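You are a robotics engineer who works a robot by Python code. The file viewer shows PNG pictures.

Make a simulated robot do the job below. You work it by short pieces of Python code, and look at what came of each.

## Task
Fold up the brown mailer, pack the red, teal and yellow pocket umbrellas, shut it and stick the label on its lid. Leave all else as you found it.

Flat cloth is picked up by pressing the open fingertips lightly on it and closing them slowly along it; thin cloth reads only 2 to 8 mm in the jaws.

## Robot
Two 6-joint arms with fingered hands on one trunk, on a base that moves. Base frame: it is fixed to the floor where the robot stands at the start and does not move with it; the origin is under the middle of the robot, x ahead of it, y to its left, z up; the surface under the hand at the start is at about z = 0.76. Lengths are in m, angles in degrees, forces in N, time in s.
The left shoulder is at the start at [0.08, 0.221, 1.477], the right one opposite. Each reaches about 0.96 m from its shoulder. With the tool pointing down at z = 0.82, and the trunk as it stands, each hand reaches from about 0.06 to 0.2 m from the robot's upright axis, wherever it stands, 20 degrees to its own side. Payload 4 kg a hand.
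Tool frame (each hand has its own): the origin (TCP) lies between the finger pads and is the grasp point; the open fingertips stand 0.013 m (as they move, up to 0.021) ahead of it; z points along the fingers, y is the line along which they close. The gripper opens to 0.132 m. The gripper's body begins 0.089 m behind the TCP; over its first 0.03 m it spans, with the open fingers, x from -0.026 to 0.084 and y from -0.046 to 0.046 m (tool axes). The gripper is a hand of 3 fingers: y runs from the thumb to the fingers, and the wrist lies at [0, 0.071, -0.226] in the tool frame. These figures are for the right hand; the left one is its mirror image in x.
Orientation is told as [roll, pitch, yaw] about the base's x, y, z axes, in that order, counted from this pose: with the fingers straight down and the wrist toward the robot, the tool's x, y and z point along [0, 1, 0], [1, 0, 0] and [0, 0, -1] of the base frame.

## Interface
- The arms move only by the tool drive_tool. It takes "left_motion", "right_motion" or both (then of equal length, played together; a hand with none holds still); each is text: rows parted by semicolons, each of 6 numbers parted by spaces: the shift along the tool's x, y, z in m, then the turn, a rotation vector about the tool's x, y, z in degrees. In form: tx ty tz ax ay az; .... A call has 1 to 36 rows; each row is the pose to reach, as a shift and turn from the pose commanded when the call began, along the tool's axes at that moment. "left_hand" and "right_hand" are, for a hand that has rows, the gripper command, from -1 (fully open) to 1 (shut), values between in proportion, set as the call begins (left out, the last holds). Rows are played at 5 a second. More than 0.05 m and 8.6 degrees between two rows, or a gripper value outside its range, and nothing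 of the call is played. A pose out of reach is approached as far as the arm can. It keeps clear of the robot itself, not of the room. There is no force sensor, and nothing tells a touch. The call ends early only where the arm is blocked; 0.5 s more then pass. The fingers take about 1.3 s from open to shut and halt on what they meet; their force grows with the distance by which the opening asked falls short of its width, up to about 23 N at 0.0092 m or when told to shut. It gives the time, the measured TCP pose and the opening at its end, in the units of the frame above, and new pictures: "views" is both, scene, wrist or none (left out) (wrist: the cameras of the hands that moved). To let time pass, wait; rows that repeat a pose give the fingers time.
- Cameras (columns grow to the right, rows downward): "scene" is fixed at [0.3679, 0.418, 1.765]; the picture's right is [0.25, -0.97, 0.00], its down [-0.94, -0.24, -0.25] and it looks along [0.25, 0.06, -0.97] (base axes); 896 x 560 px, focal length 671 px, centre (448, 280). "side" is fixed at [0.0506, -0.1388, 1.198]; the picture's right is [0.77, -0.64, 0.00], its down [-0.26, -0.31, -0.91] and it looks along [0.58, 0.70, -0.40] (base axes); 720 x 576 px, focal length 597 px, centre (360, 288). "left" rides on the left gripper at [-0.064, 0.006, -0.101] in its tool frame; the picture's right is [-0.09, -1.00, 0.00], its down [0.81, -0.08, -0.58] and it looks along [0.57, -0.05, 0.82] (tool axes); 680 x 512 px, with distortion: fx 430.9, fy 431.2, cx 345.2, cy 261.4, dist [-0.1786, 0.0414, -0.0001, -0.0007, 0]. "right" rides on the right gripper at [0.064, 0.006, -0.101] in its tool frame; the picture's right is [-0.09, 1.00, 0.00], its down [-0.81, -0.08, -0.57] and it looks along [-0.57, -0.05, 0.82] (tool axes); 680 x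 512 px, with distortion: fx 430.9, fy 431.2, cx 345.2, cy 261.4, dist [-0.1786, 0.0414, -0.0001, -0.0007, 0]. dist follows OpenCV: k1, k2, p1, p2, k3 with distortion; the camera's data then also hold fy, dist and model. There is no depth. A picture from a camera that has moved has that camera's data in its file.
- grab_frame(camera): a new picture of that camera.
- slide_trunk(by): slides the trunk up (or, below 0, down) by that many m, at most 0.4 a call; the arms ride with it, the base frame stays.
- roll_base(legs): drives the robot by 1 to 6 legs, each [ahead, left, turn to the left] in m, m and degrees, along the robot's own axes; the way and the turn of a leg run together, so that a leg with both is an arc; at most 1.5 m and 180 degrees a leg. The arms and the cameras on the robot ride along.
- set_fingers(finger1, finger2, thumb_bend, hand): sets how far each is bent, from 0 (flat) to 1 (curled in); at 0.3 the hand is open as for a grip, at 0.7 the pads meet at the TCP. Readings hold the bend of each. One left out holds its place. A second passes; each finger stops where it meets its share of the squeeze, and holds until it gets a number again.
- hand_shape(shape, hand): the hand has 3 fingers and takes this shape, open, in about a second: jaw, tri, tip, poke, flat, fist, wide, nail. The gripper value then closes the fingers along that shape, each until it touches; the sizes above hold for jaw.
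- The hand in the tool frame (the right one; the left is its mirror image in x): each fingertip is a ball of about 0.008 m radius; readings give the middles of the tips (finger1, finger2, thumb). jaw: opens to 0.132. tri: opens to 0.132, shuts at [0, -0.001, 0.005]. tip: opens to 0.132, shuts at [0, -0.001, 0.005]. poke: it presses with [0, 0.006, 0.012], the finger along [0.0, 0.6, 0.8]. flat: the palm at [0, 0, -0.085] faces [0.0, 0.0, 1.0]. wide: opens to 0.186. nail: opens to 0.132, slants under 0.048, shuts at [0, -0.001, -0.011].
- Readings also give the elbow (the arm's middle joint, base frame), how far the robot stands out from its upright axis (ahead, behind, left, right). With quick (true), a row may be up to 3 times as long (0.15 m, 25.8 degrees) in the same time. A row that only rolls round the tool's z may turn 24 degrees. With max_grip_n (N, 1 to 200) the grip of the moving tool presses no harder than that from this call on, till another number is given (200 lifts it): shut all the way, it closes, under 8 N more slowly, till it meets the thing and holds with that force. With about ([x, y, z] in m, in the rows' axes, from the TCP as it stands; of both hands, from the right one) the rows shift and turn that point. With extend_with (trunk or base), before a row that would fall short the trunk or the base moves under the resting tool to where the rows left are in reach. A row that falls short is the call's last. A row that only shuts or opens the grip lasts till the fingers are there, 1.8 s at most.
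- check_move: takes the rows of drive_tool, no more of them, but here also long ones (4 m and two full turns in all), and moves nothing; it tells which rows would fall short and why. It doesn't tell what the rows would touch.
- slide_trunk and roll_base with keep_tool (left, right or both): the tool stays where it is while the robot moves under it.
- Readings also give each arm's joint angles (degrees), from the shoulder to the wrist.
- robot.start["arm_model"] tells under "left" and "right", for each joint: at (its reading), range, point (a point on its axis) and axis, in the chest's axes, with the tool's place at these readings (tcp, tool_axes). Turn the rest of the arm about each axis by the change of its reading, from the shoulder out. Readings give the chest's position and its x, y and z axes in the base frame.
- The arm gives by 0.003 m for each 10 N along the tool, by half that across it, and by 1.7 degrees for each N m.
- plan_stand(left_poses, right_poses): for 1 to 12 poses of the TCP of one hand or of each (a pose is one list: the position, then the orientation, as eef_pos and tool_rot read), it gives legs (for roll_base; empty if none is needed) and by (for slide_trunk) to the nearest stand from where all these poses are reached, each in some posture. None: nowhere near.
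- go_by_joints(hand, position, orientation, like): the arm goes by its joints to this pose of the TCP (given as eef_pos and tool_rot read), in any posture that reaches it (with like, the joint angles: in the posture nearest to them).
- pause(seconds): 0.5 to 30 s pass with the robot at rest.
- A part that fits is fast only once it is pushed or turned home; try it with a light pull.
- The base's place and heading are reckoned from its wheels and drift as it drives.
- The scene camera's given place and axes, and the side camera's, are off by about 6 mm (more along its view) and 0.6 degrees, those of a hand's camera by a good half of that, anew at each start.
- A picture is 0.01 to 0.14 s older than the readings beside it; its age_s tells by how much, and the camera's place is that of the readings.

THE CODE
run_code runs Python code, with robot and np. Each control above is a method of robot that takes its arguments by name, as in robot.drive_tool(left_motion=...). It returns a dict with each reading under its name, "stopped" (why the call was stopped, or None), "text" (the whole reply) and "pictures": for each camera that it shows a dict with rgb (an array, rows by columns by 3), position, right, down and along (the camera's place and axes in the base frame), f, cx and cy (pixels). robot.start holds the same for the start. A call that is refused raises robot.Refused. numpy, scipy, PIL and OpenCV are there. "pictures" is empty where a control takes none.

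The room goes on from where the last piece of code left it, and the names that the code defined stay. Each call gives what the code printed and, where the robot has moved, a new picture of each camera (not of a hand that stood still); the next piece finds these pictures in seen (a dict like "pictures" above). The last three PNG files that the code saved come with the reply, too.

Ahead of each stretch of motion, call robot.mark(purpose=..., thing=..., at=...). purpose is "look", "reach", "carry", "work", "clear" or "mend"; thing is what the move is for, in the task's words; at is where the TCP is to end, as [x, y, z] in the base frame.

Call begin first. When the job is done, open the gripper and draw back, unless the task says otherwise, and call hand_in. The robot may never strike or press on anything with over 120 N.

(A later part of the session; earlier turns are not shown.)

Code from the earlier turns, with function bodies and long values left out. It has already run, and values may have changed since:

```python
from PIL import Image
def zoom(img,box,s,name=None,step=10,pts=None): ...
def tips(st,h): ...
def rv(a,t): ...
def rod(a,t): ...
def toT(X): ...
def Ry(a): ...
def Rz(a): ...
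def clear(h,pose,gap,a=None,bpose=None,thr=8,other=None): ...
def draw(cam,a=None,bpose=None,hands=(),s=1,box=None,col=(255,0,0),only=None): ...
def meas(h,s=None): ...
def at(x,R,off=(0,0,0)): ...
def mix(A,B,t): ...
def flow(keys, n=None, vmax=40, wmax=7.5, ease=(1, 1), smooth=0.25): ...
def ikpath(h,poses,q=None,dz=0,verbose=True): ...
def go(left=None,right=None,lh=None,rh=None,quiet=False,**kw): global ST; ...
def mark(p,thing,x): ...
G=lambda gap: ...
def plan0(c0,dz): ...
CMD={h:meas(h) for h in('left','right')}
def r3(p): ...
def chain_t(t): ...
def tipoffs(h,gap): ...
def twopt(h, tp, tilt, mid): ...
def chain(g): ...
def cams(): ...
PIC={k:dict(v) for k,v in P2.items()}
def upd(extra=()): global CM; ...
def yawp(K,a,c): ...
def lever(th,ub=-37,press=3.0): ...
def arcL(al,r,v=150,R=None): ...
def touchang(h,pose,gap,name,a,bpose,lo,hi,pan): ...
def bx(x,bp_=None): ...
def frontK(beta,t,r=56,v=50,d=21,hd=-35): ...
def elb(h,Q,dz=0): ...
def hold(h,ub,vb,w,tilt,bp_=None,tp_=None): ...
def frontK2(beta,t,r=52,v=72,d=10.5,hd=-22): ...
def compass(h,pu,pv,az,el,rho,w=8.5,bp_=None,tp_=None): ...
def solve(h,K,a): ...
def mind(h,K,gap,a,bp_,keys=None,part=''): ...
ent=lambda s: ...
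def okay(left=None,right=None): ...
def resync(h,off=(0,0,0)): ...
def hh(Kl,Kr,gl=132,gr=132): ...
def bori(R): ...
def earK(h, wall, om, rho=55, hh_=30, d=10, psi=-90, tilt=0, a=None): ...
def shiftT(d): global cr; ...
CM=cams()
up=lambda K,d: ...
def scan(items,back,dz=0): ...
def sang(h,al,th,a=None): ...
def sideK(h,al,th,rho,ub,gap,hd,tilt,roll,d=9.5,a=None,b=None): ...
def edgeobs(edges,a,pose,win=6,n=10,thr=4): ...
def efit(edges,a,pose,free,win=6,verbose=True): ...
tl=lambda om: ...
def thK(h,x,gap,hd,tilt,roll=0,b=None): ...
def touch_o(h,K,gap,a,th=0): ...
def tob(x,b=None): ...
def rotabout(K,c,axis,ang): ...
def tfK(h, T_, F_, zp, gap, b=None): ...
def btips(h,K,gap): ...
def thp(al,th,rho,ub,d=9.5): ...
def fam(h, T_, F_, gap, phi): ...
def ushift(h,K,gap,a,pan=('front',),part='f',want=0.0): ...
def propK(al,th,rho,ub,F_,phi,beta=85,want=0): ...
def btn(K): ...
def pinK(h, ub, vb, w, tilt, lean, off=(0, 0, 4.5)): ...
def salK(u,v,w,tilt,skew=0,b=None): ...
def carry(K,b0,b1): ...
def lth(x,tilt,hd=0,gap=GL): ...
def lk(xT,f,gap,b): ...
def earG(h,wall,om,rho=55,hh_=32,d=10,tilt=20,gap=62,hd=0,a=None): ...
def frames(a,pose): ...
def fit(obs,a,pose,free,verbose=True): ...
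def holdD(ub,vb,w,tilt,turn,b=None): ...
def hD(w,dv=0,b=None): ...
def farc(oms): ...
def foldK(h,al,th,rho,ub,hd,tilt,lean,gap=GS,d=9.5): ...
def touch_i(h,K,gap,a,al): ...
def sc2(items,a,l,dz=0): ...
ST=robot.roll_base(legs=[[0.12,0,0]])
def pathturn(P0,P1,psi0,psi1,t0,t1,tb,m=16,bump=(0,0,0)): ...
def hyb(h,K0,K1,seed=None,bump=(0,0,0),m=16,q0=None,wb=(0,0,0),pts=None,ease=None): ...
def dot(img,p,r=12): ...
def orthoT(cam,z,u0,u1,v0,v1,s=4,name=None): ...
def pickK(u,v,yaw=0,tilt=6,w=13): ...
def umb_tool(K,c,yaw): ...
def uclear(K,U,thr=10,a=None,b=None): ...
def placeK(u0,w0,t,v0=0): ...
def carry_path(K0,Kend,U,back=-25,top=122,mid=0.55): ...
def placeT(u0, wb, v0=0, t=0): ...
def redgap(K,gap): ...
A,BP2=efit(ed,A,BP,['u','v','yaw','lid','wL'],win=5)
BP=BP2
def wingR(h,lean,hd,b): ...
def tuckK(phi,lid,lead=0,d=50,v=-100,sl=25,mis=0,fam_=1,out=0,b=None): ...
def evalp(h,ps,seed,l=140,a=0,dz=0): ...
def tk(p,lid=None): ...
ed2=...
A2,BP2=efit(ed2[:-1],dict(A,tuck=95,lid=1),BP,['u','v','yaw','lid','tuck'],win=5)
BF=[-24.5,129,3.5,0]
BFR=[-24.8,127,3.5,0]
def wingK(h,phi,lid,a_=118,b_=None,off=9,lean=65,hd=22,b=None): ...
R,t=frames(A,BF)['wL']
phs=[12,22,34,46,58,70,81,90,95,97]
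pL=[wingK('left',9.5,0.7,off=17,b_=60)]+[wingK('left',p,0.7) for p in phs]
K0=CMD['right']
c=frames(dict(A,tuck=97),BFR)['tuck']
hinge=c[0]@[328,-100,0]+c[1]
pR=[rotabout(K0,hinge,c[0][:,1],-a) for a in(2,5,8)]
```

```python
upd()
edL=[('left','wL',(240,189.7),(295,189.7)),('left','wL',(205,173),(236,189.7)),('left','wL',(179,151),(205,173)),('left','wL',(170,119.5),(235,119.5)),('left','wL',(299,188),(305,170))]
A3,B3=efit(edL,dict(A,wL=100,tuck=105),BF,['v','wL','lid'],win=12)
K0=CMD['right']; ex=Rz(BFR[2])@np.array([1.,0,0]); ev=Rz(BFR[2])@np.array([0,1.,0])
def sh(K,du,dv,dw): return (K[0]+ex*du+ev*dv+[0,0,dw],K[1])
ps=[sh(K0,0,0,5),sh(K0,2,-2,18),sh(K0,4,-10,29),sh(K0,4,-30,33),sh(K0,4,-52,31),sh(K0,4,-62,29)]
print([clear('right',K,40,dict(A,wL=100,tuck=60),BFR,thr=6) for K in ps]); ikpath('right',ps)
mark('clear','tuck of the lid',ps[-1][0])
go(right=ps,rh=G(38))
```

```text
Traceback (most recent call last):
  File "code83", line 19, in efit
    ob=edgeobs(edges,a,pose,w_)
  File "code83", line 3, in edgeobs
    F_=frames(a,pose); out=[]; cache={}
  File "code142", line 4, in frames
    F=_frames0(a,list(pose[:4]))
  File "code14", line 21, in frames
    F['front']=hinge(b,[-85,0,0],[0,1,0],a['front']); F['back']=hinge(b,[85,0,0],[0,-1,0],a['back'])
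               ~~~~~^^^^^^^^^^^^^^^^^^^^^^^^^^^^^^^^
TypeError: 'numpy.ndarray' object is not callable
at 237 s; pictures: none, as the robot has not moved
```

```python
def hinge(par,pt,ax,ang):
    R=rod(np.array(ax,float),np.radians(ang)); pt=np.array(pt,float); return par[0]@R, par[1]+par[0]@(pt-R@pt)
A3,B3=efit(edL,dict(A,wL=100,tuck=105),BF,['v','wL','lid'],win=12)
K0=CMD['right']; EX=Rz(BFR[2])@np.array([1.,0,0]); EV=Rz(BFR[2])@np.array([0,1.,0])
def shf(K,du,dv,dw): return (K[0]+EX*du+EV*dv+[0,0,dw],K[1])
ps=[shf(K0,0,0,5),shf(K0,2,-2,18),shf(K0,4,-10,29),shf(K0,4,-30,33),shf(K0,4,-52,31),shf(K0,4,-62,29)]
print([clear('right',K,40,dict(A,wL=100,tuck=60),BFR,thr=6) for K in ps]); ikpath('right',ps)
mark('clear','tuck of the lid',ps[-1][0])
go(right=ps,rh=G(38))
```

```text
{'v': 129.2, 'wL': 94.6, 'lid': 0.6} n 45 rms 1.22
['tuck/f2:-6 tuck/f2tip:-5', 'tuck/f2:-2 tuck/f2tip:-2 tuck/f1:1 tuck/f1tip:1', 'tuck/f1tip:-7 tuck/f1:-3', '', '', '']
right 6 rows; end q [  2.  24.  73.  66. -79. -96.] margins [102.  89.  69.  98.  36.  76.] min|q6| 71 step 2 err 0.0001 elbow [-340. -249.  256.]
left tcp [ 27.5 264.4 199.3] off [-1.1 -0.1  0.1] rot off 0.5 gap 0.2 q [  26.   24.   90.   27. -112.  -78.] tips [[18.5, 255.0, 198.5], [40.3, 265.2, 201.2], [28.1, 263.8, 196.5]]
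right tcp [ 51.4 -32.6 259.6] off [1.5 0.9 1.1] rot off 0.3 gap 37.7 q [  2.  23.  74.  66. -79. -96.] tips [[31.6, -31.9, 283.1], [54.3, -35.0, 289.8], [61.3, -22.0, 234.8]]
t 239.0 stopped None chest z 1.3464
at 239 s; pictures: scene, right, side
```

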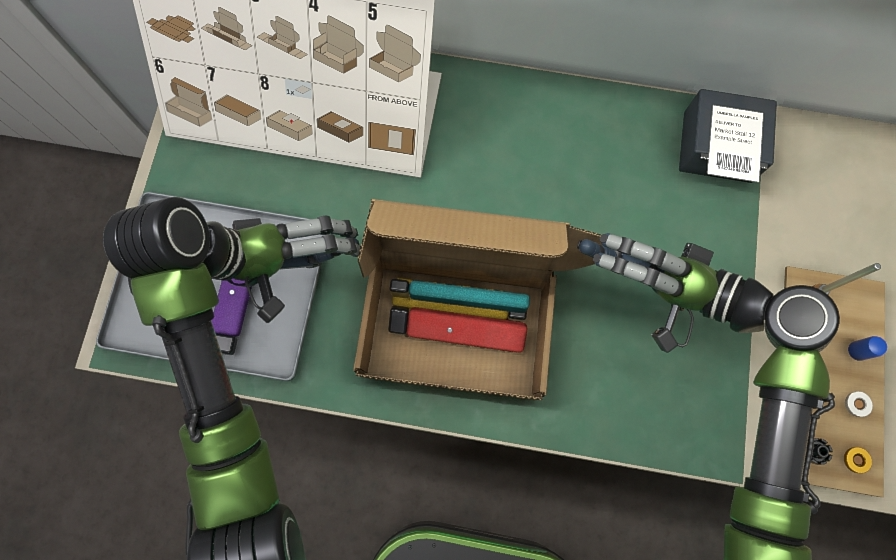

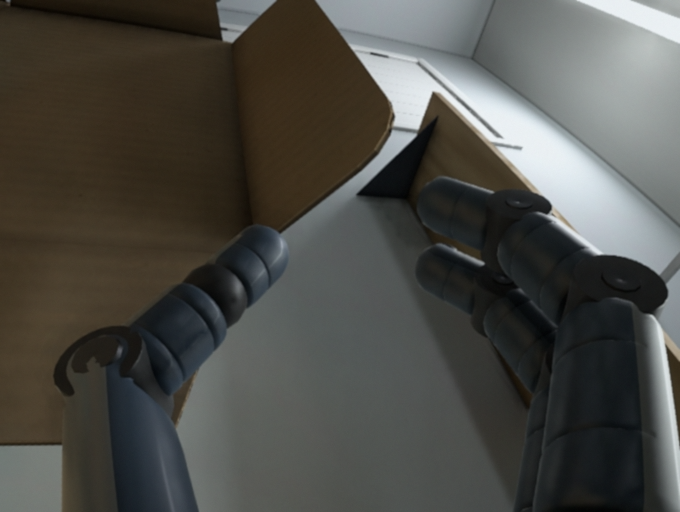

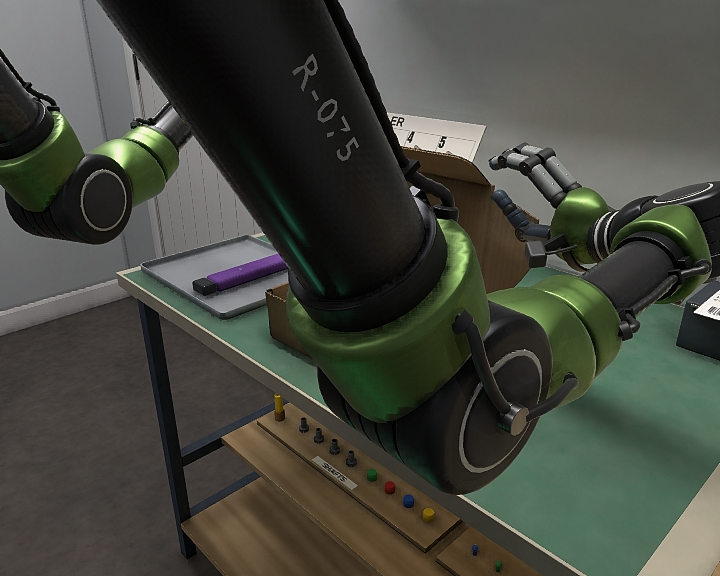

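```python
upd(('left',))
ed3=[('scene','tuck',(402,-80),(402,95)),('scene','tuck',(330,116),(385,115)),('scene','tuck',(330,-116),(385,-115)),('scene','wR',(308,-160),(322,-119.5)),
    ('scene','front',(-162.7,-125),(-162.7,-30)),('scene','front',(-162.7,30),(-162.7,125)),('scene','lid',(329,-110),(329,110)),('scene','rR',(-75,-215),(55,-215)),('scene','rL',(-75,215),(35,215))]
obs=[('scene','front',(-162.7,128),(355,373)),('scene','front',(-162.7,-128),(544,398)),('scene','lid',(329,120.5),(372,200)),('scene','lid',(329,-120.5),(568,223))]
A2,BP2=fit(obs,dict(A,tuck=55,lid=2,wL=80),BP,['u','v','yaw','lid'])
A2,BP2=efit(ed3[:7],A2,BP2[:4],['u','v','yaw','lid','tuck'],win=4)
Image.fromarray(draw(CM['scene'],A2,BP2,s=3,box=(290,160,660,420),only=('front','back','lid','tuck','wR','wL'))).save('b.png')
BF=[BP2[0]+4,BP2[1]+0.3,BP2[2],0]; BFR=[BP2[0]+3.9,BP2[1]-1.7,BP2[2],0]
A3,B3=efit(edL[:4],A2,BF,['wL','lid','v'],win=14)
Image.fromarray(draw(CM['left'],A3,B3,s=1.6,only=('front','back','lid','tuck','wR','wL','rL'))).save('a.png')
Image.fromarray(draw(CM['right'],A2,BFR,s=1.6,only=('front','back','lid','tuck','wR','wL'))).save('c.png')
```

```text
{'u': -25.9, 'v': 117.8, 'yaw': 2.7, 'lid': 1.6} res [1.7 2.  1.3 1.7]
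{'u': -28.8, 'v': 117.7, 'yaw': 2.2, 'lid': 0.7, 'tuck': 55.4} n 70 rms 0.83
{'wL': 82.3, 'lid': 1.7, 'v': 119.8} n 40 rms 0.68
at 241 s; pictures: b.png, a.png, c.png
```

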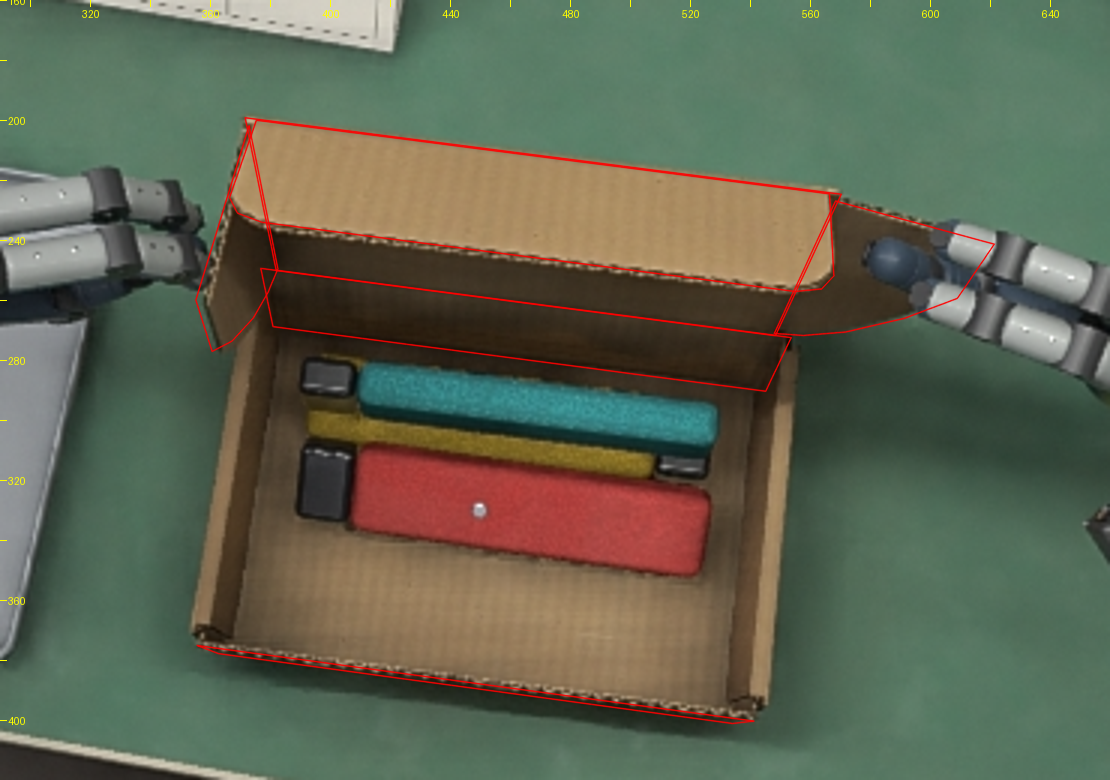

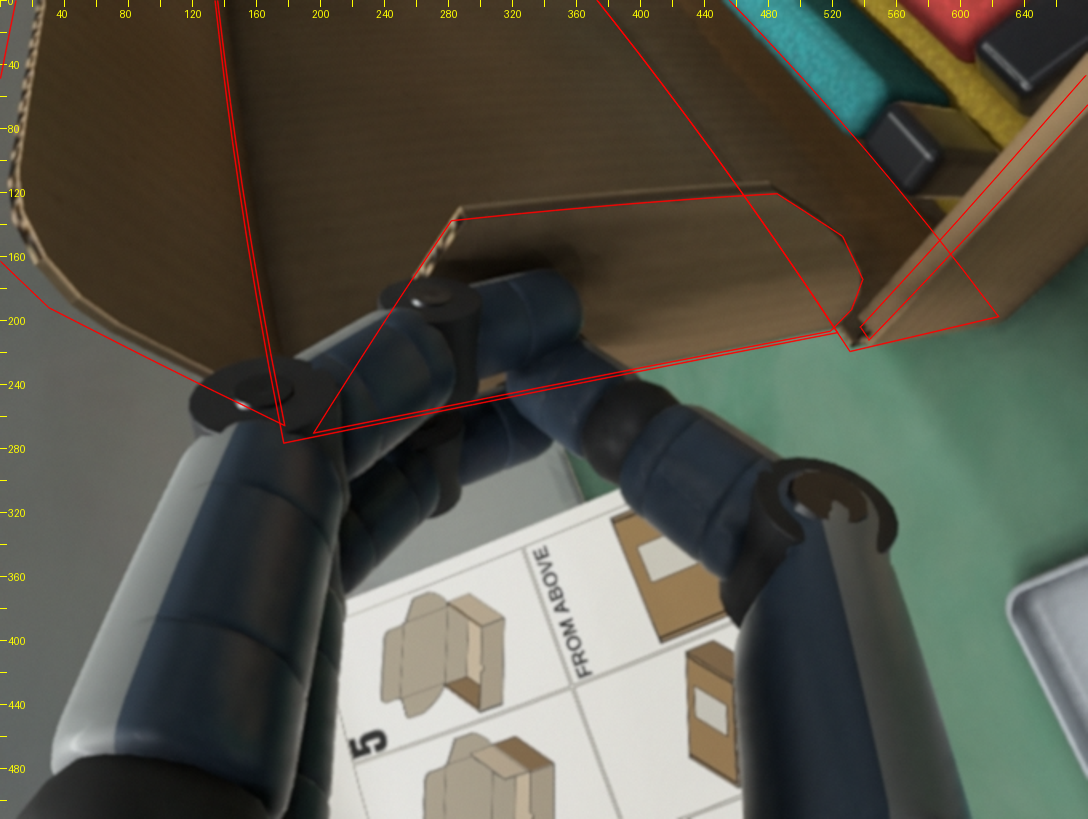

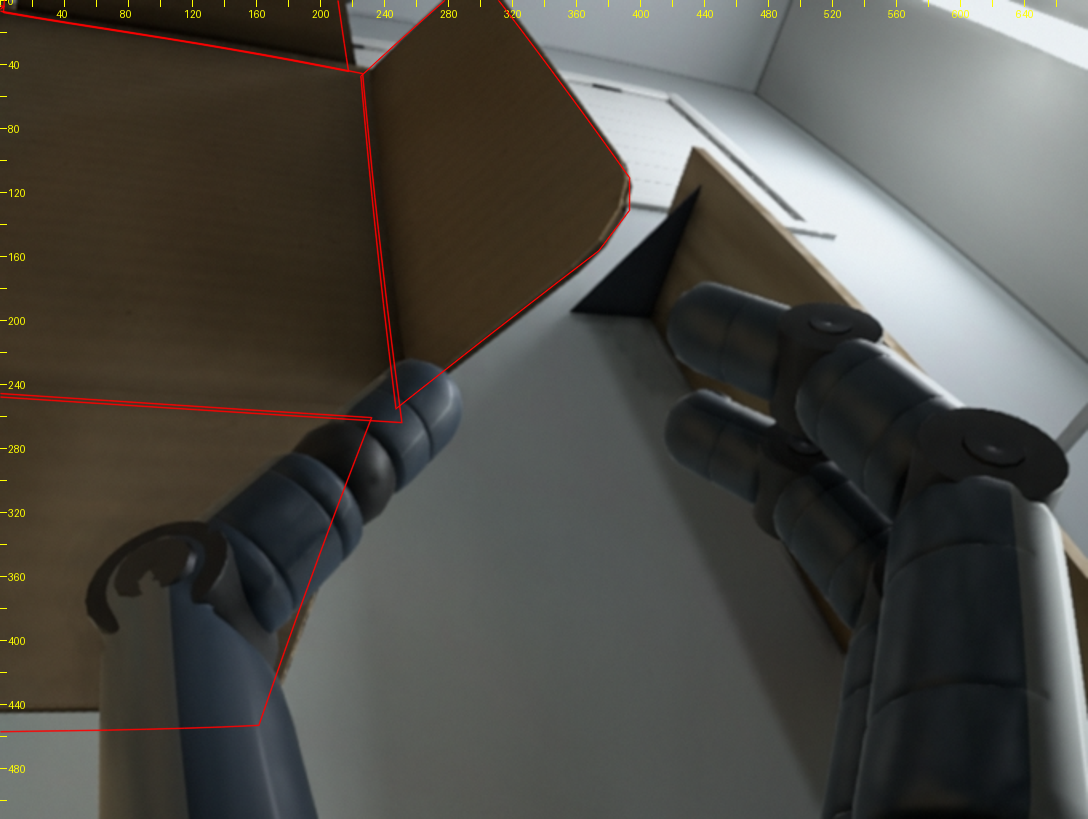

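```python
BP=BP2; A.update(lid=1.2,tuck=55,wL=82,wR=0); BF=[-24.8,119,2.2,0]
resync('right'); K0=CMD['right']
KR1=wingK('right',0,1.2,off=20,a_=115)
P=[K0[0],K0[0]-EV*42+[0,0,-2],bx([100,-236,235],BFR),bx([124,-232,205],BFR),KR1[0]]
keys=[(p,mix(K0,KR1,s)[1]) for p,s in zip(P,(0,0.1,0.5,0.9,1))]
ps=flow(keys,vmax=26,wmax=7,smooth=0.3)
for i,K in enumerate(ps): print(tob(K[0],BFR).round(0),clear('right',K,max(0,38-12*i),A,BFR,thr=14))
Q=ikpath('right',ps); print(np.abs(elb('right',Q)[0][:,1]+16).min())
if okay(right=ps):
    mark('reach','right wing of the lid',KR1[0]); go(right=ps,rh=1,max_grip_n=15)
```

```text
[  71. -161.  259.] wR/th:5 wR/thtip:14
[  71. -179.  258.] wR/th:10
[  77. -200.  254.] 
[  86. -215.  246.] 
[  95. -229.  239.] 
[ 104. -235.  230.] 
[ 112. -234.  220.] 
[ 120. -232.  210.] 
[ 126. -216.  200.] wR/f1tip:13 wR/f1:13
[ 127. -199.  194.] wR/f1:6 wR/f1tip:9
[ 128. -190.  191.] wR/f1:5 wR/f1tip:11
right 11 rows; end q [ -2.  33.  73.  23. -96. -65.] margins [99. 90. 71. 99. 18. 77.] min|q6| 80 step 6 err 0.0000 elbow [-288. -237.  292.]
220.62086297133308
left tcp [ 27.5 264.5 199.3] off [-1.1 -0.   0.1] rot off 0.5 gap 0.2 q [  26.   24.   90.   27. -112.  -78.] tips [[18.5, 255.1, 198.5], [40.4, 265.3, 201.2], [28.1, 263.9, 196.5]]
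right tcp [107.4 -68.8 189.9] off [-2.9 -0.1 -1.5] rot off 0.4 gap 0.0 q [ -1.  32.  75.  24. -97. -65.] tips [[98.2, -61.2, 191.1], [120.3, -68.6, 192.7], [107.3, -68.9, 187.3]]
t 245.8 stopped None chest z 1.3464
at 246 s; pictures: scene, right, side
```

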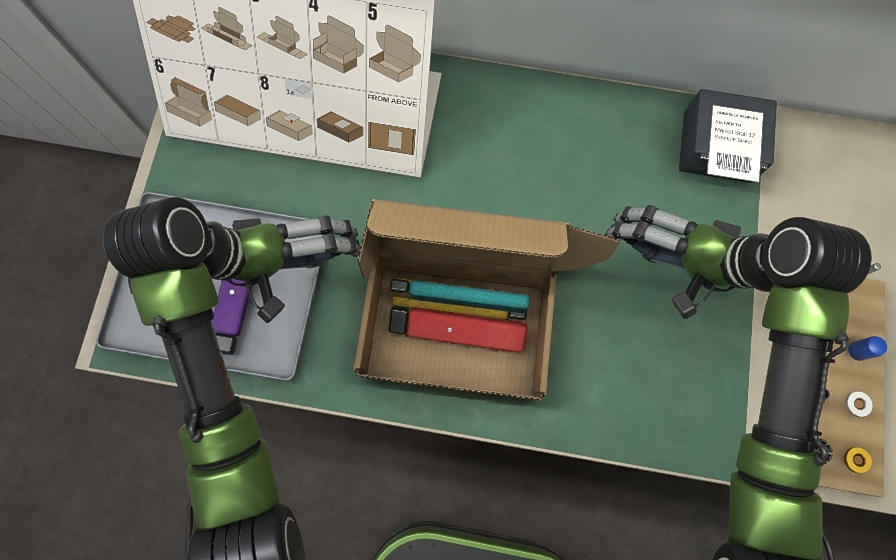

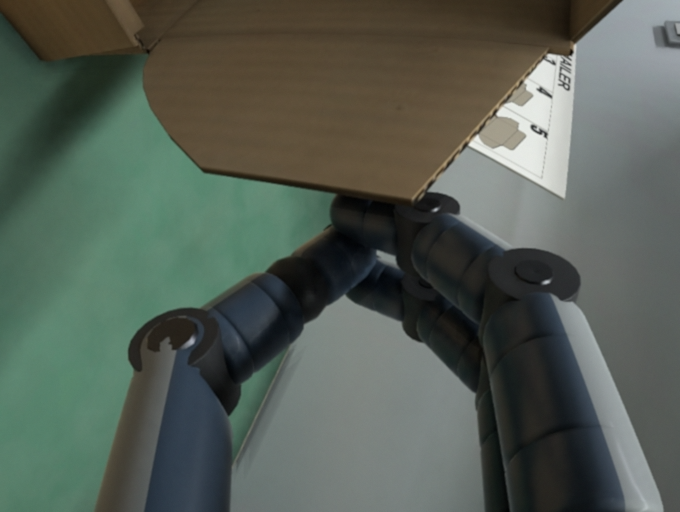

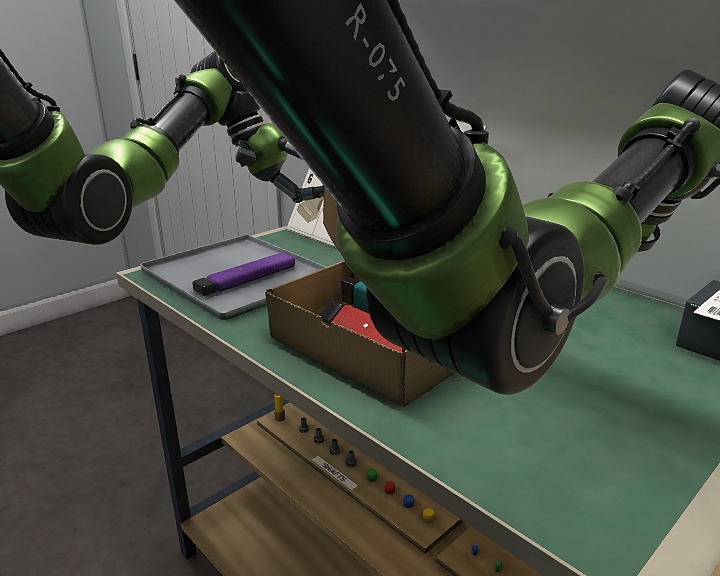

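```python
offR=meas('right')[0]-CMD['right'][0]; offR=offR*[0.7,1,0.7]
phs=[3,12,23,35,47,59,71,82,91,96]
pR=[wingK('right',p,1.2,a_=116,b_=60-8*np.radians(p)) for p in phs]; pR=[(K[0]-offR,K[1]) for K in pR]
L0=CMD['left']; R_,t_=frames(A,BF)['wL']; print('left ball',(toT(tips(ST,'left'))[0]-t_)@R_-[163.5,119.5,0])
pL=[(L0[0]-EV*d,L0[1]) for d in (1,2.5,4,5,6,7,8,9,10,10.5)]
print(tob(wingK('left',96,1.2)[0]),tob(pL[-1][0]))
Q=ikpath('right',pR); print(np.abs(elb('right',Q)[0][:,1]+16).min()); ikpath('left',pL)
if okay(left=pL,right=pR):
    mark('work','right wing of the lid',pR[-1][0]); go(left=pL,right=pR)
```

```text
left ball [117.19281729  52.83754148  -7.59524562]
[ 60.12947255 132.79666861 198.90408693] [ 59.17478125 132.81028434 199.2458527 ]
right 10 rows; end q [  -8.   23.   90.   23. -101.  -57.] margins [ 99.  89.  57. 140.  13. 108.] min|q6| 98 step 3 err 0.0001 elbow [-342. -217.  255.]
201.3535594881634
left 10 rows; end q [  25.   24.   90.   27. -110.  -78.] margins [ 81.  90.  57. 137.   4.  93.] min|q6| 110 step 0 err 0.0001 elbow [-346.  278.  257.]
left tcp [ 28.6 253.6 199.9] off [-0.6 -0.3  0.7] rot off 0.5 gap 0.2 q [  25.   23.   91.   27. -111.  -77.] tips [[19.6, 244.3, 199.1], [41.5, 254.5, 201.8], [29.2, 253.1, 197.1]]
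right tcp [ 42.6 -12.9 198.9] off [-0.5  1.5  1.1] rot off 0.4 gap 0.0 q [  -8.   23.   91.   23. -102.  -56.] tips [[33.7, -3.0, 200.4], [56.3, -11.8, 201.7], [43.1, -11.8, 195.4]]
t 250.3 stopped None chest z 1.3464
at 250 s; pictures: scene, right, left, side
```

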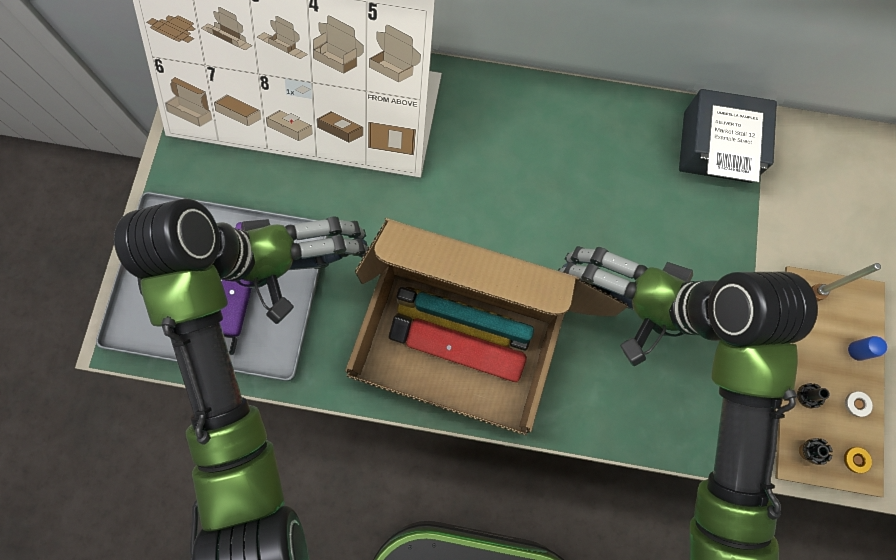

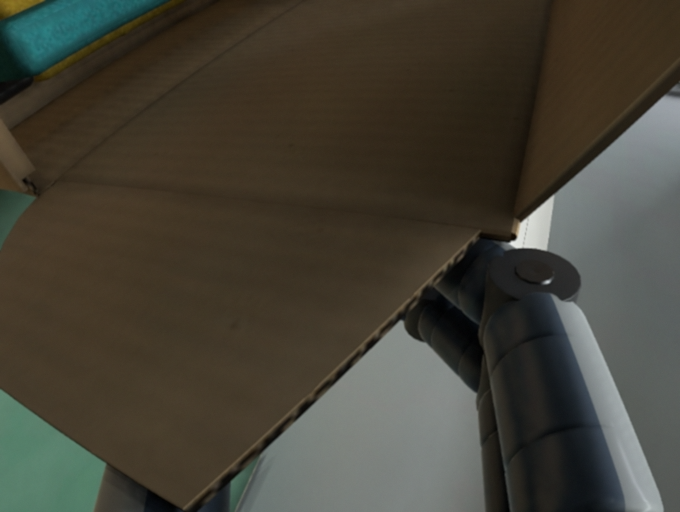

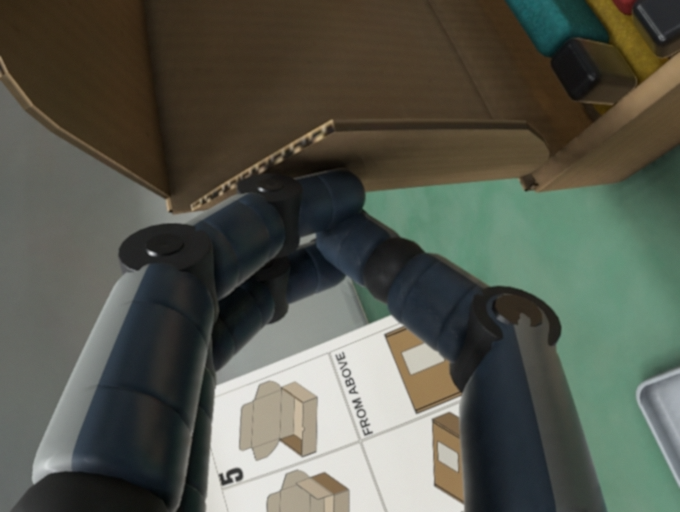

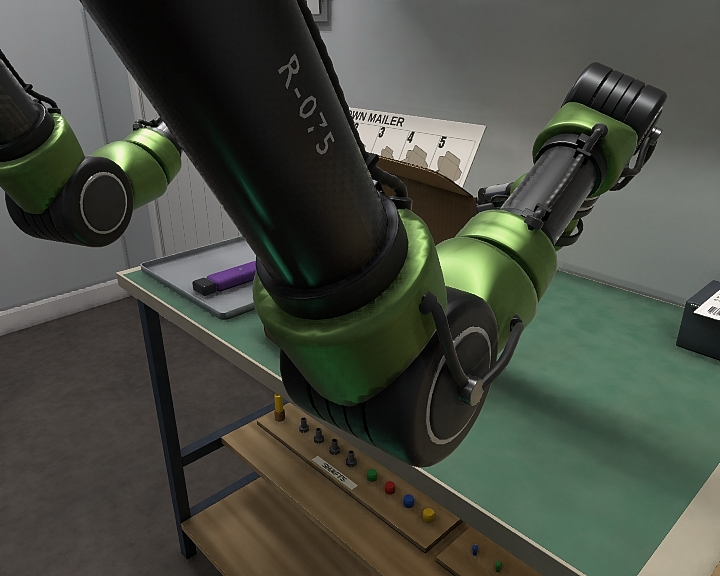

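```python
upd()
zoom(PIC['scene']['rgb'],(320,190,680,460),3,'a.png')
obs=[('scene','front',(-162.7,128),(347,372)),('scene','front',(-162.7,-128),(529,433)),('scene','lid',(329,120.5),(387,219)),('scene','lid',(329,-120.5),(576,276)),('scene','wR',(298.5,-189.7),(627,305)),('scene','wL',(298.5,189.7),(357,273)),('scene','base',(-85,-130),(529,428))][:6]
A2,BP2=fit(obs,dict(A,tuck=55,lid=10,wL=80,wR=15),[-45,117,-8,0],['u','v','yaw','lid','wR','wL'])
ed4=ed3[:3]+ed3[4:7]+[('scene','wR',(298.5,-189.7),(322,-119.5)),('scene','wL',(298.5,189.7),(322,119.5)),('scene','wR',(236,-189.7),(298,-189.7))]
A2,BP2=efit(ed4,A2,BP2[:4],['u','v','yaw','lid','wR','wL'],win=4)
Image.fromarray(draw(CM['scene'],A2,BP2,s=3,box=(320,190,680,460),only=('base','front','back','lid','tuck','wR','wL'))).save('b.png')
BFR2=[BP2[0]+3.9,BP2[1]-1.7,BP2[2],0]
Image.fromarray(draw(CM['right'],A2,BFR2,s=1.6,only=('front','back','lid','tuck','wR','wL'))).save('c.png')
print(bx([-85,-130,0],BP2),bx([-85,130,0],BP2))
R_,t_=frames(A2,BFR2)['wR']; print([((x-t_)@R_-[163.5,-119.5,0]).round(0) for x in toT(tips(ST,'right'))])
```

```text
{'u': -51.6, 'v': 114.2, 'yaw': -7.8, 'lid': 7.2, 'wR': 6.2, 'wL': 76.6} res [1.6 2.7 2.7 3.1 0.7 0. ]
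{'u': -56.3, 'v': 113.8, 'yaw': -8.0, 'lid': 5.8, 'wR': 5.2, 'wL': 76.6} n 88 rms 0.75
[-158.58550158   -3.1597664     0.        ] [-122.42531361  254.31341824    0.        ]
[array([122.,  19.,  -9.]), array([123.,  15., -34.]), array([117.,  12., -21.])]
at 250 s; pictures: a.png, b.png, c.png
```

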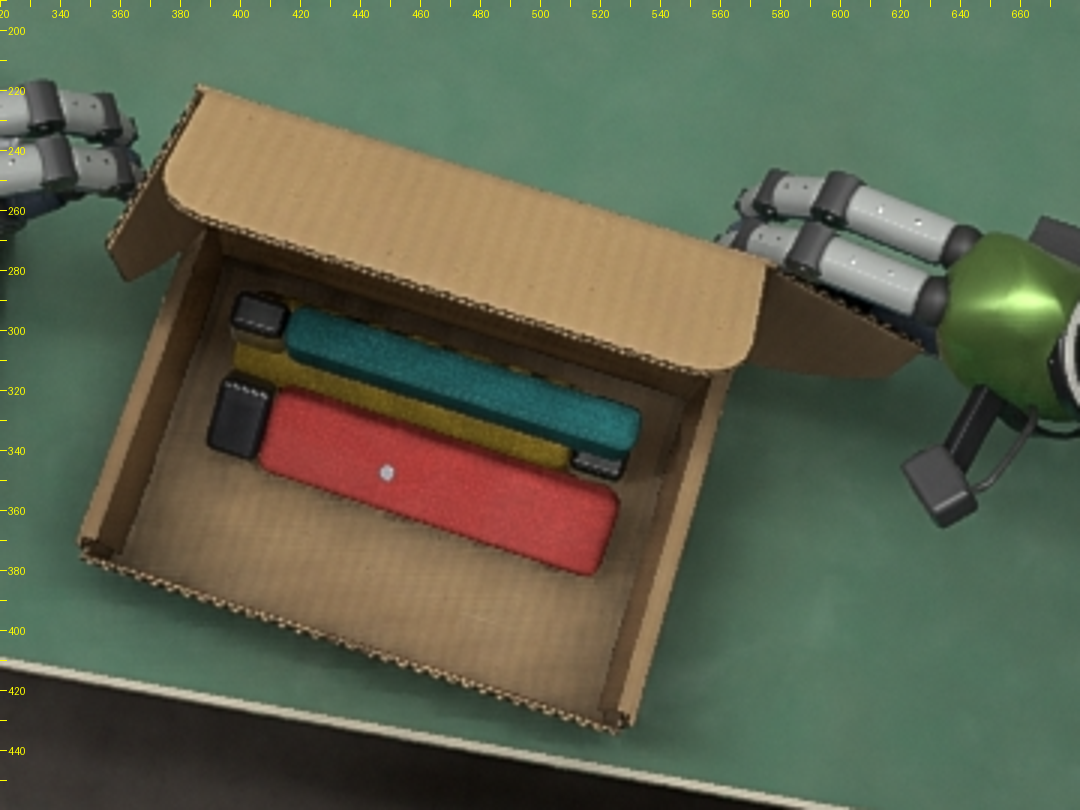

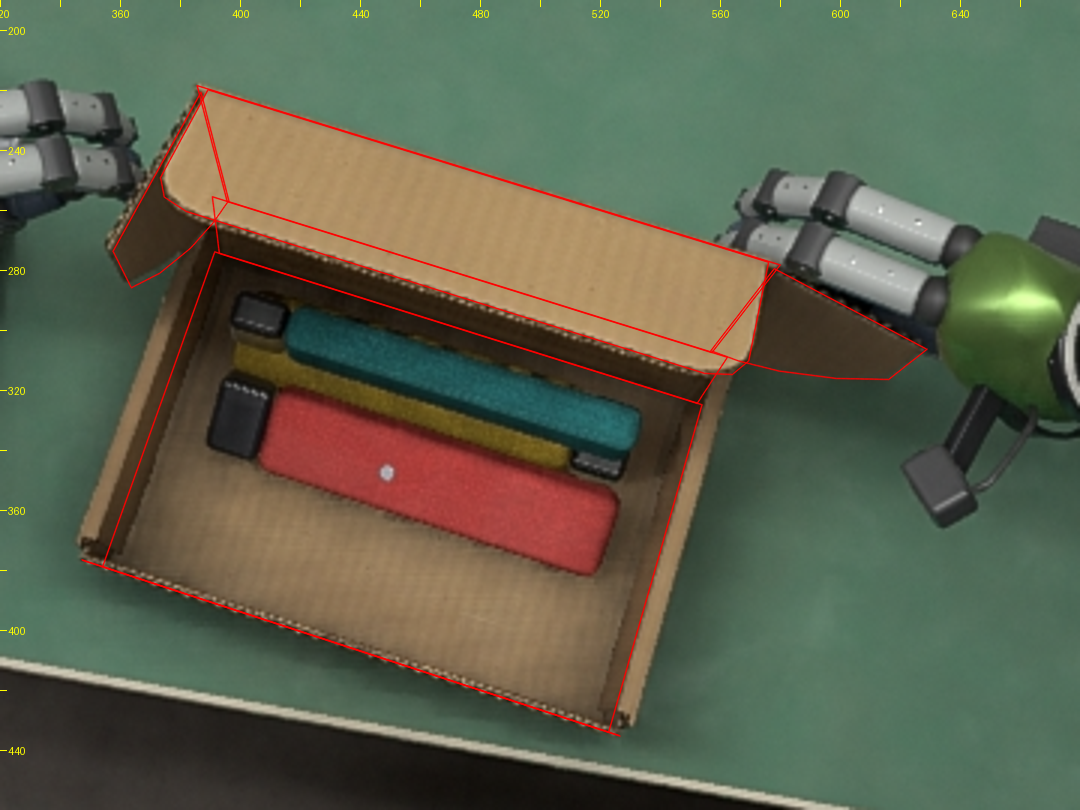

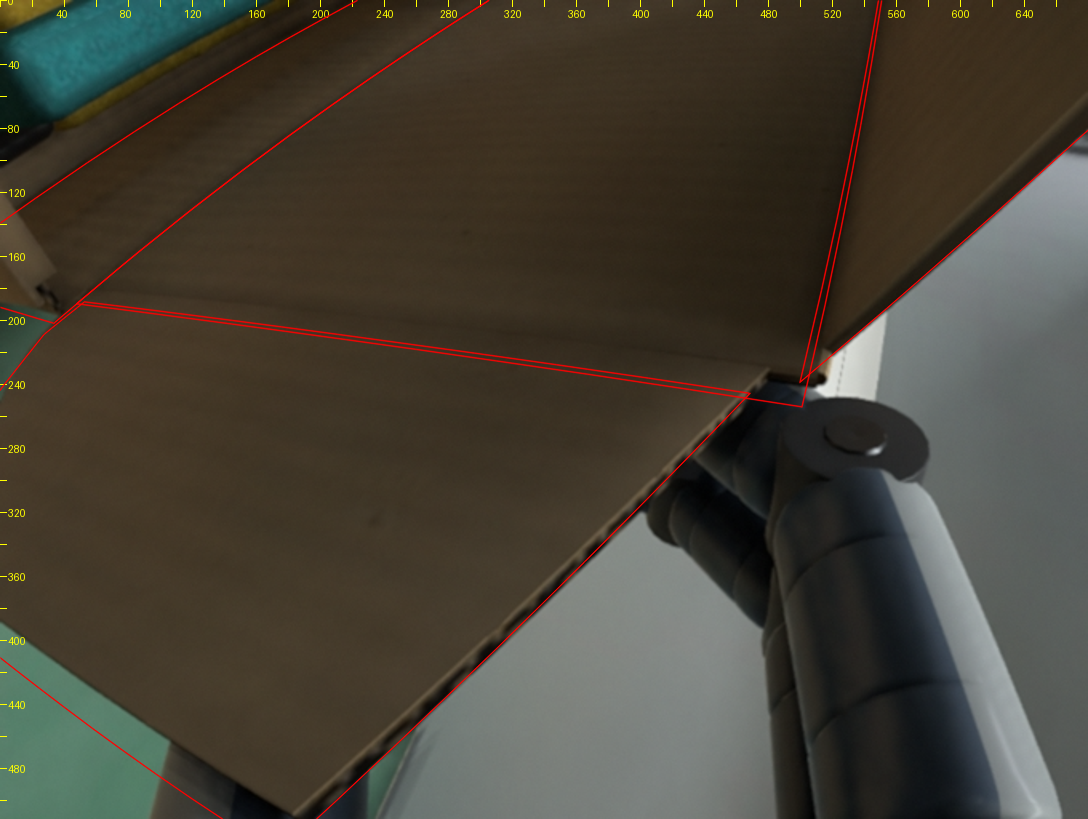

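```python
BP=BP2; A.update(lid=6,wR=6,wL=77); BF=[BP[0]+4,BP[1]+1,BP[2],0]; BFR=[BP[0]+3.9,BP[1]-0.5,BP[2],0]
A3,B3=efit([('left','wL',(240,189.7),(295,189.7)),('left','wL',(298.5,189.7),(322,119.5)),('left','rL',(-10,210),(70,210)),('left','lid',(328,-50),(328,110)),('left','lid',(170,119.5),(230,119.5))],A,BF,['u','v','wL'],win=12)
Image.fromarray(draw(CM['left'],A3,B3,s=1.6,only=('front','back','lid','tuck','wL','rL','oL'))).save('a.png'); print(BF)
R_,t_=frames(A,BF)['wL']; print('left ball',(toT(tips(ST,'left'))[0]-t_)@R_-[163.5,119.5,0])
def rimK(ub,w,lean=30,hd=15): return at(bx([ub,128,w]),wingR('left',lean,hd,BF),(0,1.5,3.6))
Kr=rimK(-15,100); L0=CMD['left']; EX=Rz(BF[2])@np.array([1.,0,0]); EV=Rz(BF[2])@np.array([0,1.,0])
keys=[L0,shf(L0,6,22,0),shf(L0,2,52,-4),(bx([12,195,165]),mix(L0,Kr,.35)[1]),(bx([-15,160,122]),mix(L0,Kr,.8)[1]),Kr]
pL=flow(keys,vmax=24,wmax=7,smooth=0.25)
A4=dict(A,wL=50,lid=4,wR=3)
for K in pL+[rimK(-15,88)]: print(tob(K[0]).round(0),clear('left',K,0,A4,BF,thr=12))
ikpath('left',pL)
R0_=CMD['right']; KR1=wingK('right',3,4,a_=72,b_=60,off=20,hd=12)
keys=[R0_,shf(R0_,9,-6,0),(shf(R0_,11,-30,-18)[0],mix(R0_,KR1,.6)[1]),KR1]
pR=flow(keys,n=len(pL)-3,smooth=0.25)
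for K in pR: print(tob(K[0],BFR).round(0),clear('right',K,0,A4,BFR,thr=12))
Q=ikpath('right',pR+[wingK('right',p,4,a_=72+44*max(0,p-55)/41,hd=12) for p in range(5,97,13)]+[wingK('right',96,t,hd=12) for t in(20,40,55)]); print(np.abs(elb('right',Q)[0][:,1]+16).round(0))
```

```text
{'u': -53.9, 'v': 115.2, 'wL': 74.5} n 32 rms 0.76
[-52.331481851511704, 114.75522600742724, -7.9944771243630415, 0]
left ball [121.58888287  39.82840036 -10.11299652]
[ 64. 158. 199.] wL/f1:-8 wL/f1tip:-6 wL/thtip:1 wL/th:2 wL/f2tip:10 wL/f2:10
[ 66. 174. 199.] wL/f1tip:1 wL/f1:1
[ 63. 195. 195.] 
[ 45. 199. 185.] wL/f1tip:12
[ 27. 197. 174.] 
[ 10. 191. 161.] 
[  0. 180. 146.] 
[ -9. 167. 131.] 
[-15. 152. 117.] 
[-16. 139. 107.] 
[-16. 131. 102.] oL/thtip:6 oL/th:9 rL/thtip:6 rL/th:9 iL/thtip:8
[-16. 131.  90.] eFL/thtip:4 eFL/th:7 eFL/f1tip:11 oL/thtip:-4 oL/th:1 oL/f2tip:3 oL/f1tip:7 oL/f2:8 oL/f1:11 rL/thtip:-4 rL/th:1 rL/f2tip:1 rL/f1tip:3 rL/f2:6 rL/f1:8 iL/thtip:1 iL/f2tip:1 iL/f1tip:3 iL/th:6 iL/f2:6 iL/f1:8
left 11 rows; end q [  13.   16.   97.  -11. -112.  -99.] margins [ 78.  82.  50. 137.   1.  73.] min|q6| 110 step 6 err 0.0000 elbow [-379.  231.  235.]
[ 115. -118.  196.] lid/f1:-4 lid/f1tip:2 lid/th:11 tuck/f1:1 wR/f1:-4 wR/th:-3 wR/f1tip:7 wR/body:11
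[ 120. -127.  191.] lid/f1:3 lid/f1tip:6 tuck/f1:12 wR/f1:0 wR/th:4 wR/f1tip:7
[ 122. -138.  183.] lid/f1tip:11 lid/f1:11 wR/f1:3 wR/th:9 wR/f1tip:9
[ 123. -150.  175.] wR/f1:3 wR/f1tip:10 wR/th:12
[ 122. -162.  167.] wR/f1:2 wR/f1tip:11
[ 121. -174.  159.] wR/f1:2 wR/f1tip:11
[ 120. -183.  153.] wR/f1:4 wR/f1tip:10
[ 120. -188.  150.] wR/f1:5 wR/f1tip:10
right 19 rows; end q [-10.   1. 107.  22. -94. -57.] margins [ 97.  67.  39. 140.  11. 105.] min|q6| 94 step 6 err 0.0000 elbow [-483. -232.  210.]
[203. 207. 211. 215. 219. 223. 226. 228. 227. 226. 224. 221. 218. 215.
 212. 208. 210. 214. 216.]
at 250 s; pictures: a.png
```

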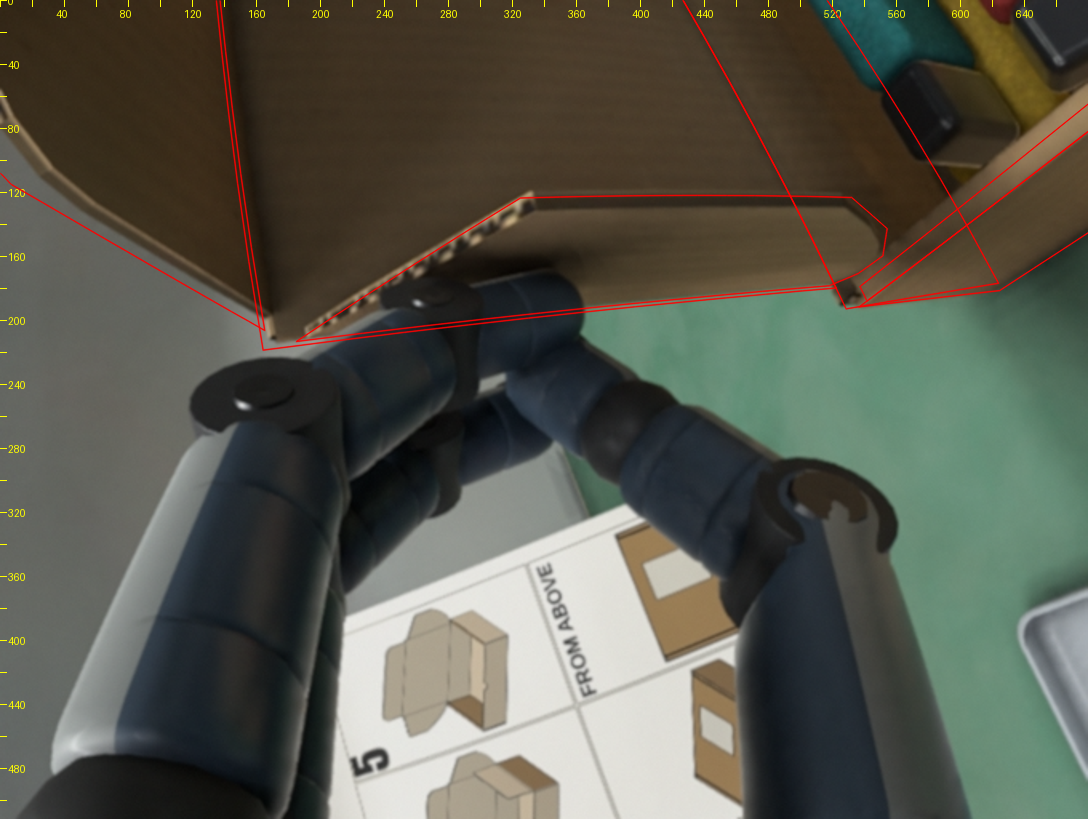

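```python
BF=[-53.2,115,-8,0]
def rimK(ub,w,lean=32,hd=35): return at(bx([ub,128,w]),wingR('left',lean,hd,BF),(0,1.5,3.6))
Kr=rimK(-12,101)
keys=[L0,shf(L0,7,22,0),shf(L0,4,52,-4),(bx([12,195,165]),mix(L0,Kr,.35)[1]),(bx([-15,160,122]),mix(L0,Kr,.8)[1]),Kr]
pL=flow(keys,vmax=24,wmax=7,smooth=0.25)
print([clear('left',K,0,A4,BF,thr=8) for K in pL]); ikpath('left',pL+[rimK(-12,82)])
KR1=wingK('right',3,4,a_=72,b_=60,off=27,hd=12)
keys=[R0_,shf(R0_,16,-5,0),(shf(R0_,19,-30,-18)[0],mix(R0_,KR1,.6)[1]),KR1]
pR=flow(keys,n=len(pL)-2,smooth=0.2)
if okay(left=pL,right=pR):
    mark('mend','left rim of the mailer and right wing',rimK(-12,88)[0]); go(left=pL,right=pR)
```

```text
['wL/f1:-9 wL/f1tip:-6 wL/thtip:1 wL/th:2', 'wL/f1tip:2 wL/f1:2', '', '', '', '', '', '', '', '', 'oL/thtip:6 rL/thtip:6']
left 12 rows; end q [  13.   13.   98.   -8. -113.  -78.] margins [ 78.  79.  46. 137.  -1.  87.] min|q6| 109 step 6 err 0.0000 elbow [-401.  228.  227.]
left hand would fall short: row 11 (row 11: joint 5 at its end (1 is at the shoulder); short by 0.009 m and 2.0 degrees; the last pose is in reach with the trunk moved by 0.05 m; with extend_with the robot looks for a place from which the rows are in reach)
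left fingertips at the last pose, as now bent (base frame): [[0.51, 0.558, 0.863], [0.531, 0.569, 0.864], [0.518, 0.568, 0.862]]
right fingertips at the last pose, as now bent (base frame): [[0.628, 0.248, 0.913], [0.651, 0.241, 0.915], [0.63
at 250 s; pictures: scene, side
```

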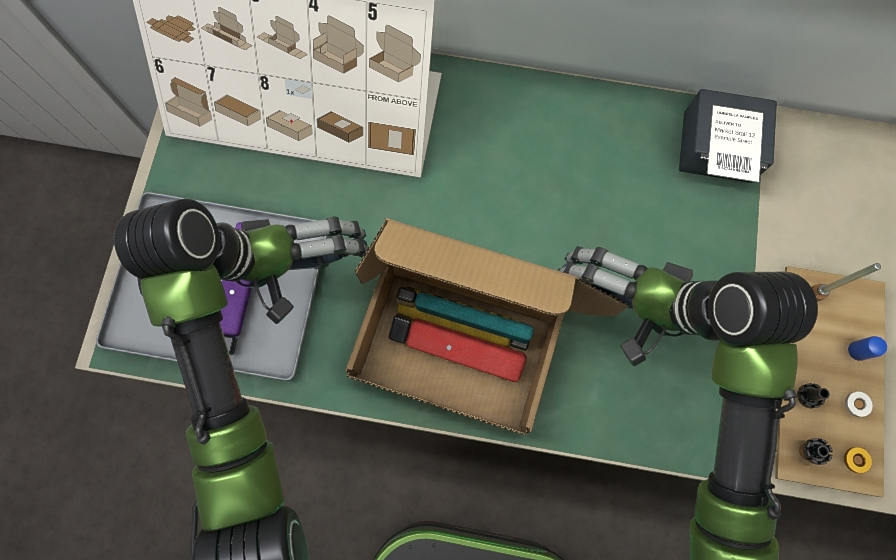

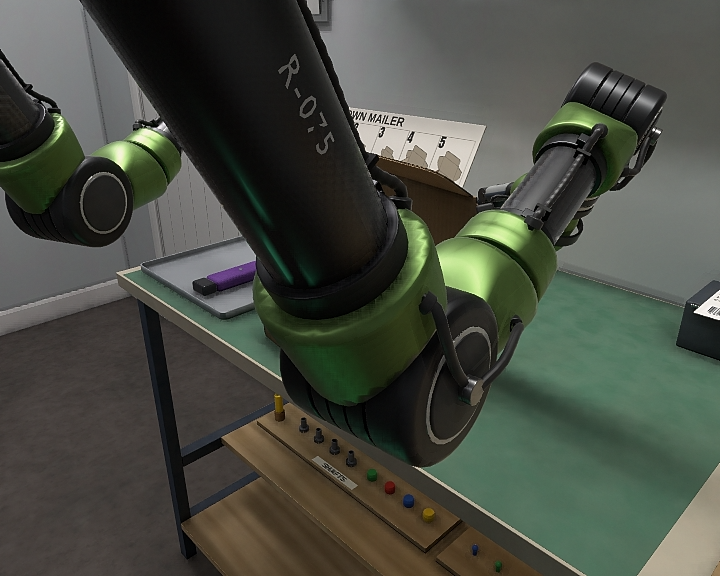

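```python
TL=np.array(ST['left_fingertips'])*1000
def rimK(ub,w,lean=30,t=18,hd=8):
    R=rv(Rz(BF[2])@[0,-1,0],np.radians(t))@wingR('left',lean,hd,BF); return at(bx([ub,128,w]),R,TL[0])
for lean,t,hd in((30,12,8),(30,18,8),(35,20,0),(40,15,10),(25,22,0)):
    K=rimK(-12,88,lean,t,hd); q=ikpath('left',[rimK(-12,101,lean,t,hd)],q=np.array([13,13,98,-8,-105,-78.]),verbose=False)[0]
    print(lean,t,hd,q.round(0),[tob(K[0]+K[1]@o).round(0).tolist() for o in TL],clear('left',K,0,A4,BF,thr=2))
```

```text
30 12 8 [  14.   12.  102.   -5. -100. -104.] [[-12.0, 128.0, 88.0], [11.0, 129.0, 95.0], [-1.0, 134.0, 91.0]] oL/thtip:0 rL/thtip:0
30 18 8 [  16.    9.  105.   -3.  -95. -104.] [[-12.0, 128.0, 88.0], [10.0, 129.0, 97.0], [-1.0, 134.0, 92.0]] oL/thtip:1 rL/thtip:1
35 20 0 [  18.   10.  103.    4.  -92. -113.] [[-12.0, 128.0, 88.0], [10.0, 126.0, 98.0], [-0.0, 132.0, 92.0]] oL/thtip:-1 rL/thtip:-1
40 15 10 [  20.   12.   99.    7.  -98. -105.] [[-12.0, 128.0, 88.0], [11.0, 131.0, 96.0], [-1.0, 134.0, 91.0]] oL/thtip:-1 rL/thtip:-1
25 22 0 [  13.    6.  108.   -7.  -89. -109.] [[-12.0, 128.0, 88.0], [10.0, 126.0, 99.0], [-1.0, 132.0, 93.0]] oL/thtip:1 rL/thtip:1
at 250 s; pictures: none, as the robot has not moved
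```

```python
def rimK(ub,w,lean=30,t=15,hd=8):
    R=rv(Rz(BF[2])@[0,-1,0],np.radians(t))@wingR('left',lean,hd,BF); return at(bx([ub,127,w]),R,TL[0])
Kr=rimK(-12,98)
keys=[L0,shf(L0,7,22,0),shf(L0,4,52,-4),(bx([14,195,165]),mix(L0,Kr,.35)[1]),(bx([-6,160,124]),mix(L0,Kr,.8)[1]),Kr]
pL=flow(keys,vmax=24,wmax=7,smooth=0.25)
print([clear('left',K,0,A4,BF,thr=8) for K in pL]); ikpath('left',pL+[rimK(-12,82)])
pR=flow([R0_,shf(R0_,16,-5,0),(shf(R0_,19,-30,-18)[0],mix(R0_,KR1,.6)[1]),KR1],n=len(pL)-2,smooth=0.2)
if okay(left=pL,right=pR):
    mark('mend','left rim of the mailer and right wing',rimK(-12,88)[0]); go(left=pL,right=pR)
```

```text
['wL/f1:-9 wL/f1tip:-6 wL/thtip:1 wL/th:2', 'wL/f1tip:2 wL/f1:2', '', '', '', '', '', '', '', '', '']
left 12 rows; end q [  15.   10.  101.   -4.  -95. -103.] margins [ 78.  76.  44. 137.   5.  68.] min|q6| 95 step 5 err 0.0000 elbow [-419.  227.  222.]
left tcp [-37.5 245.6 104.8] off [-1.1 -0.1  0.7] rot off 0.2 gap 0.2 q [  15.   10.  104.   -4.  -98. -104.] tips [[-48.5, 242.3, 98.7], [-25.7, 240.6, 106.9], [-36.7, 246.1, 102.8]]
right tcp [ 45.5 -91.8 148.9] off [-1.6 -0.7 -0.6] rot off 0.3 gap 0.0 q [  1.  21.  86.  24. -98. -67.] tips [[36.6, -81.9, 150.4], [58.2, -90.4, 151.3], [46.2, -90.6, 147.2]]
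t 253.0 stopped None chest z 1.3472
at 253 s; pictures: scene, right, left, side
```

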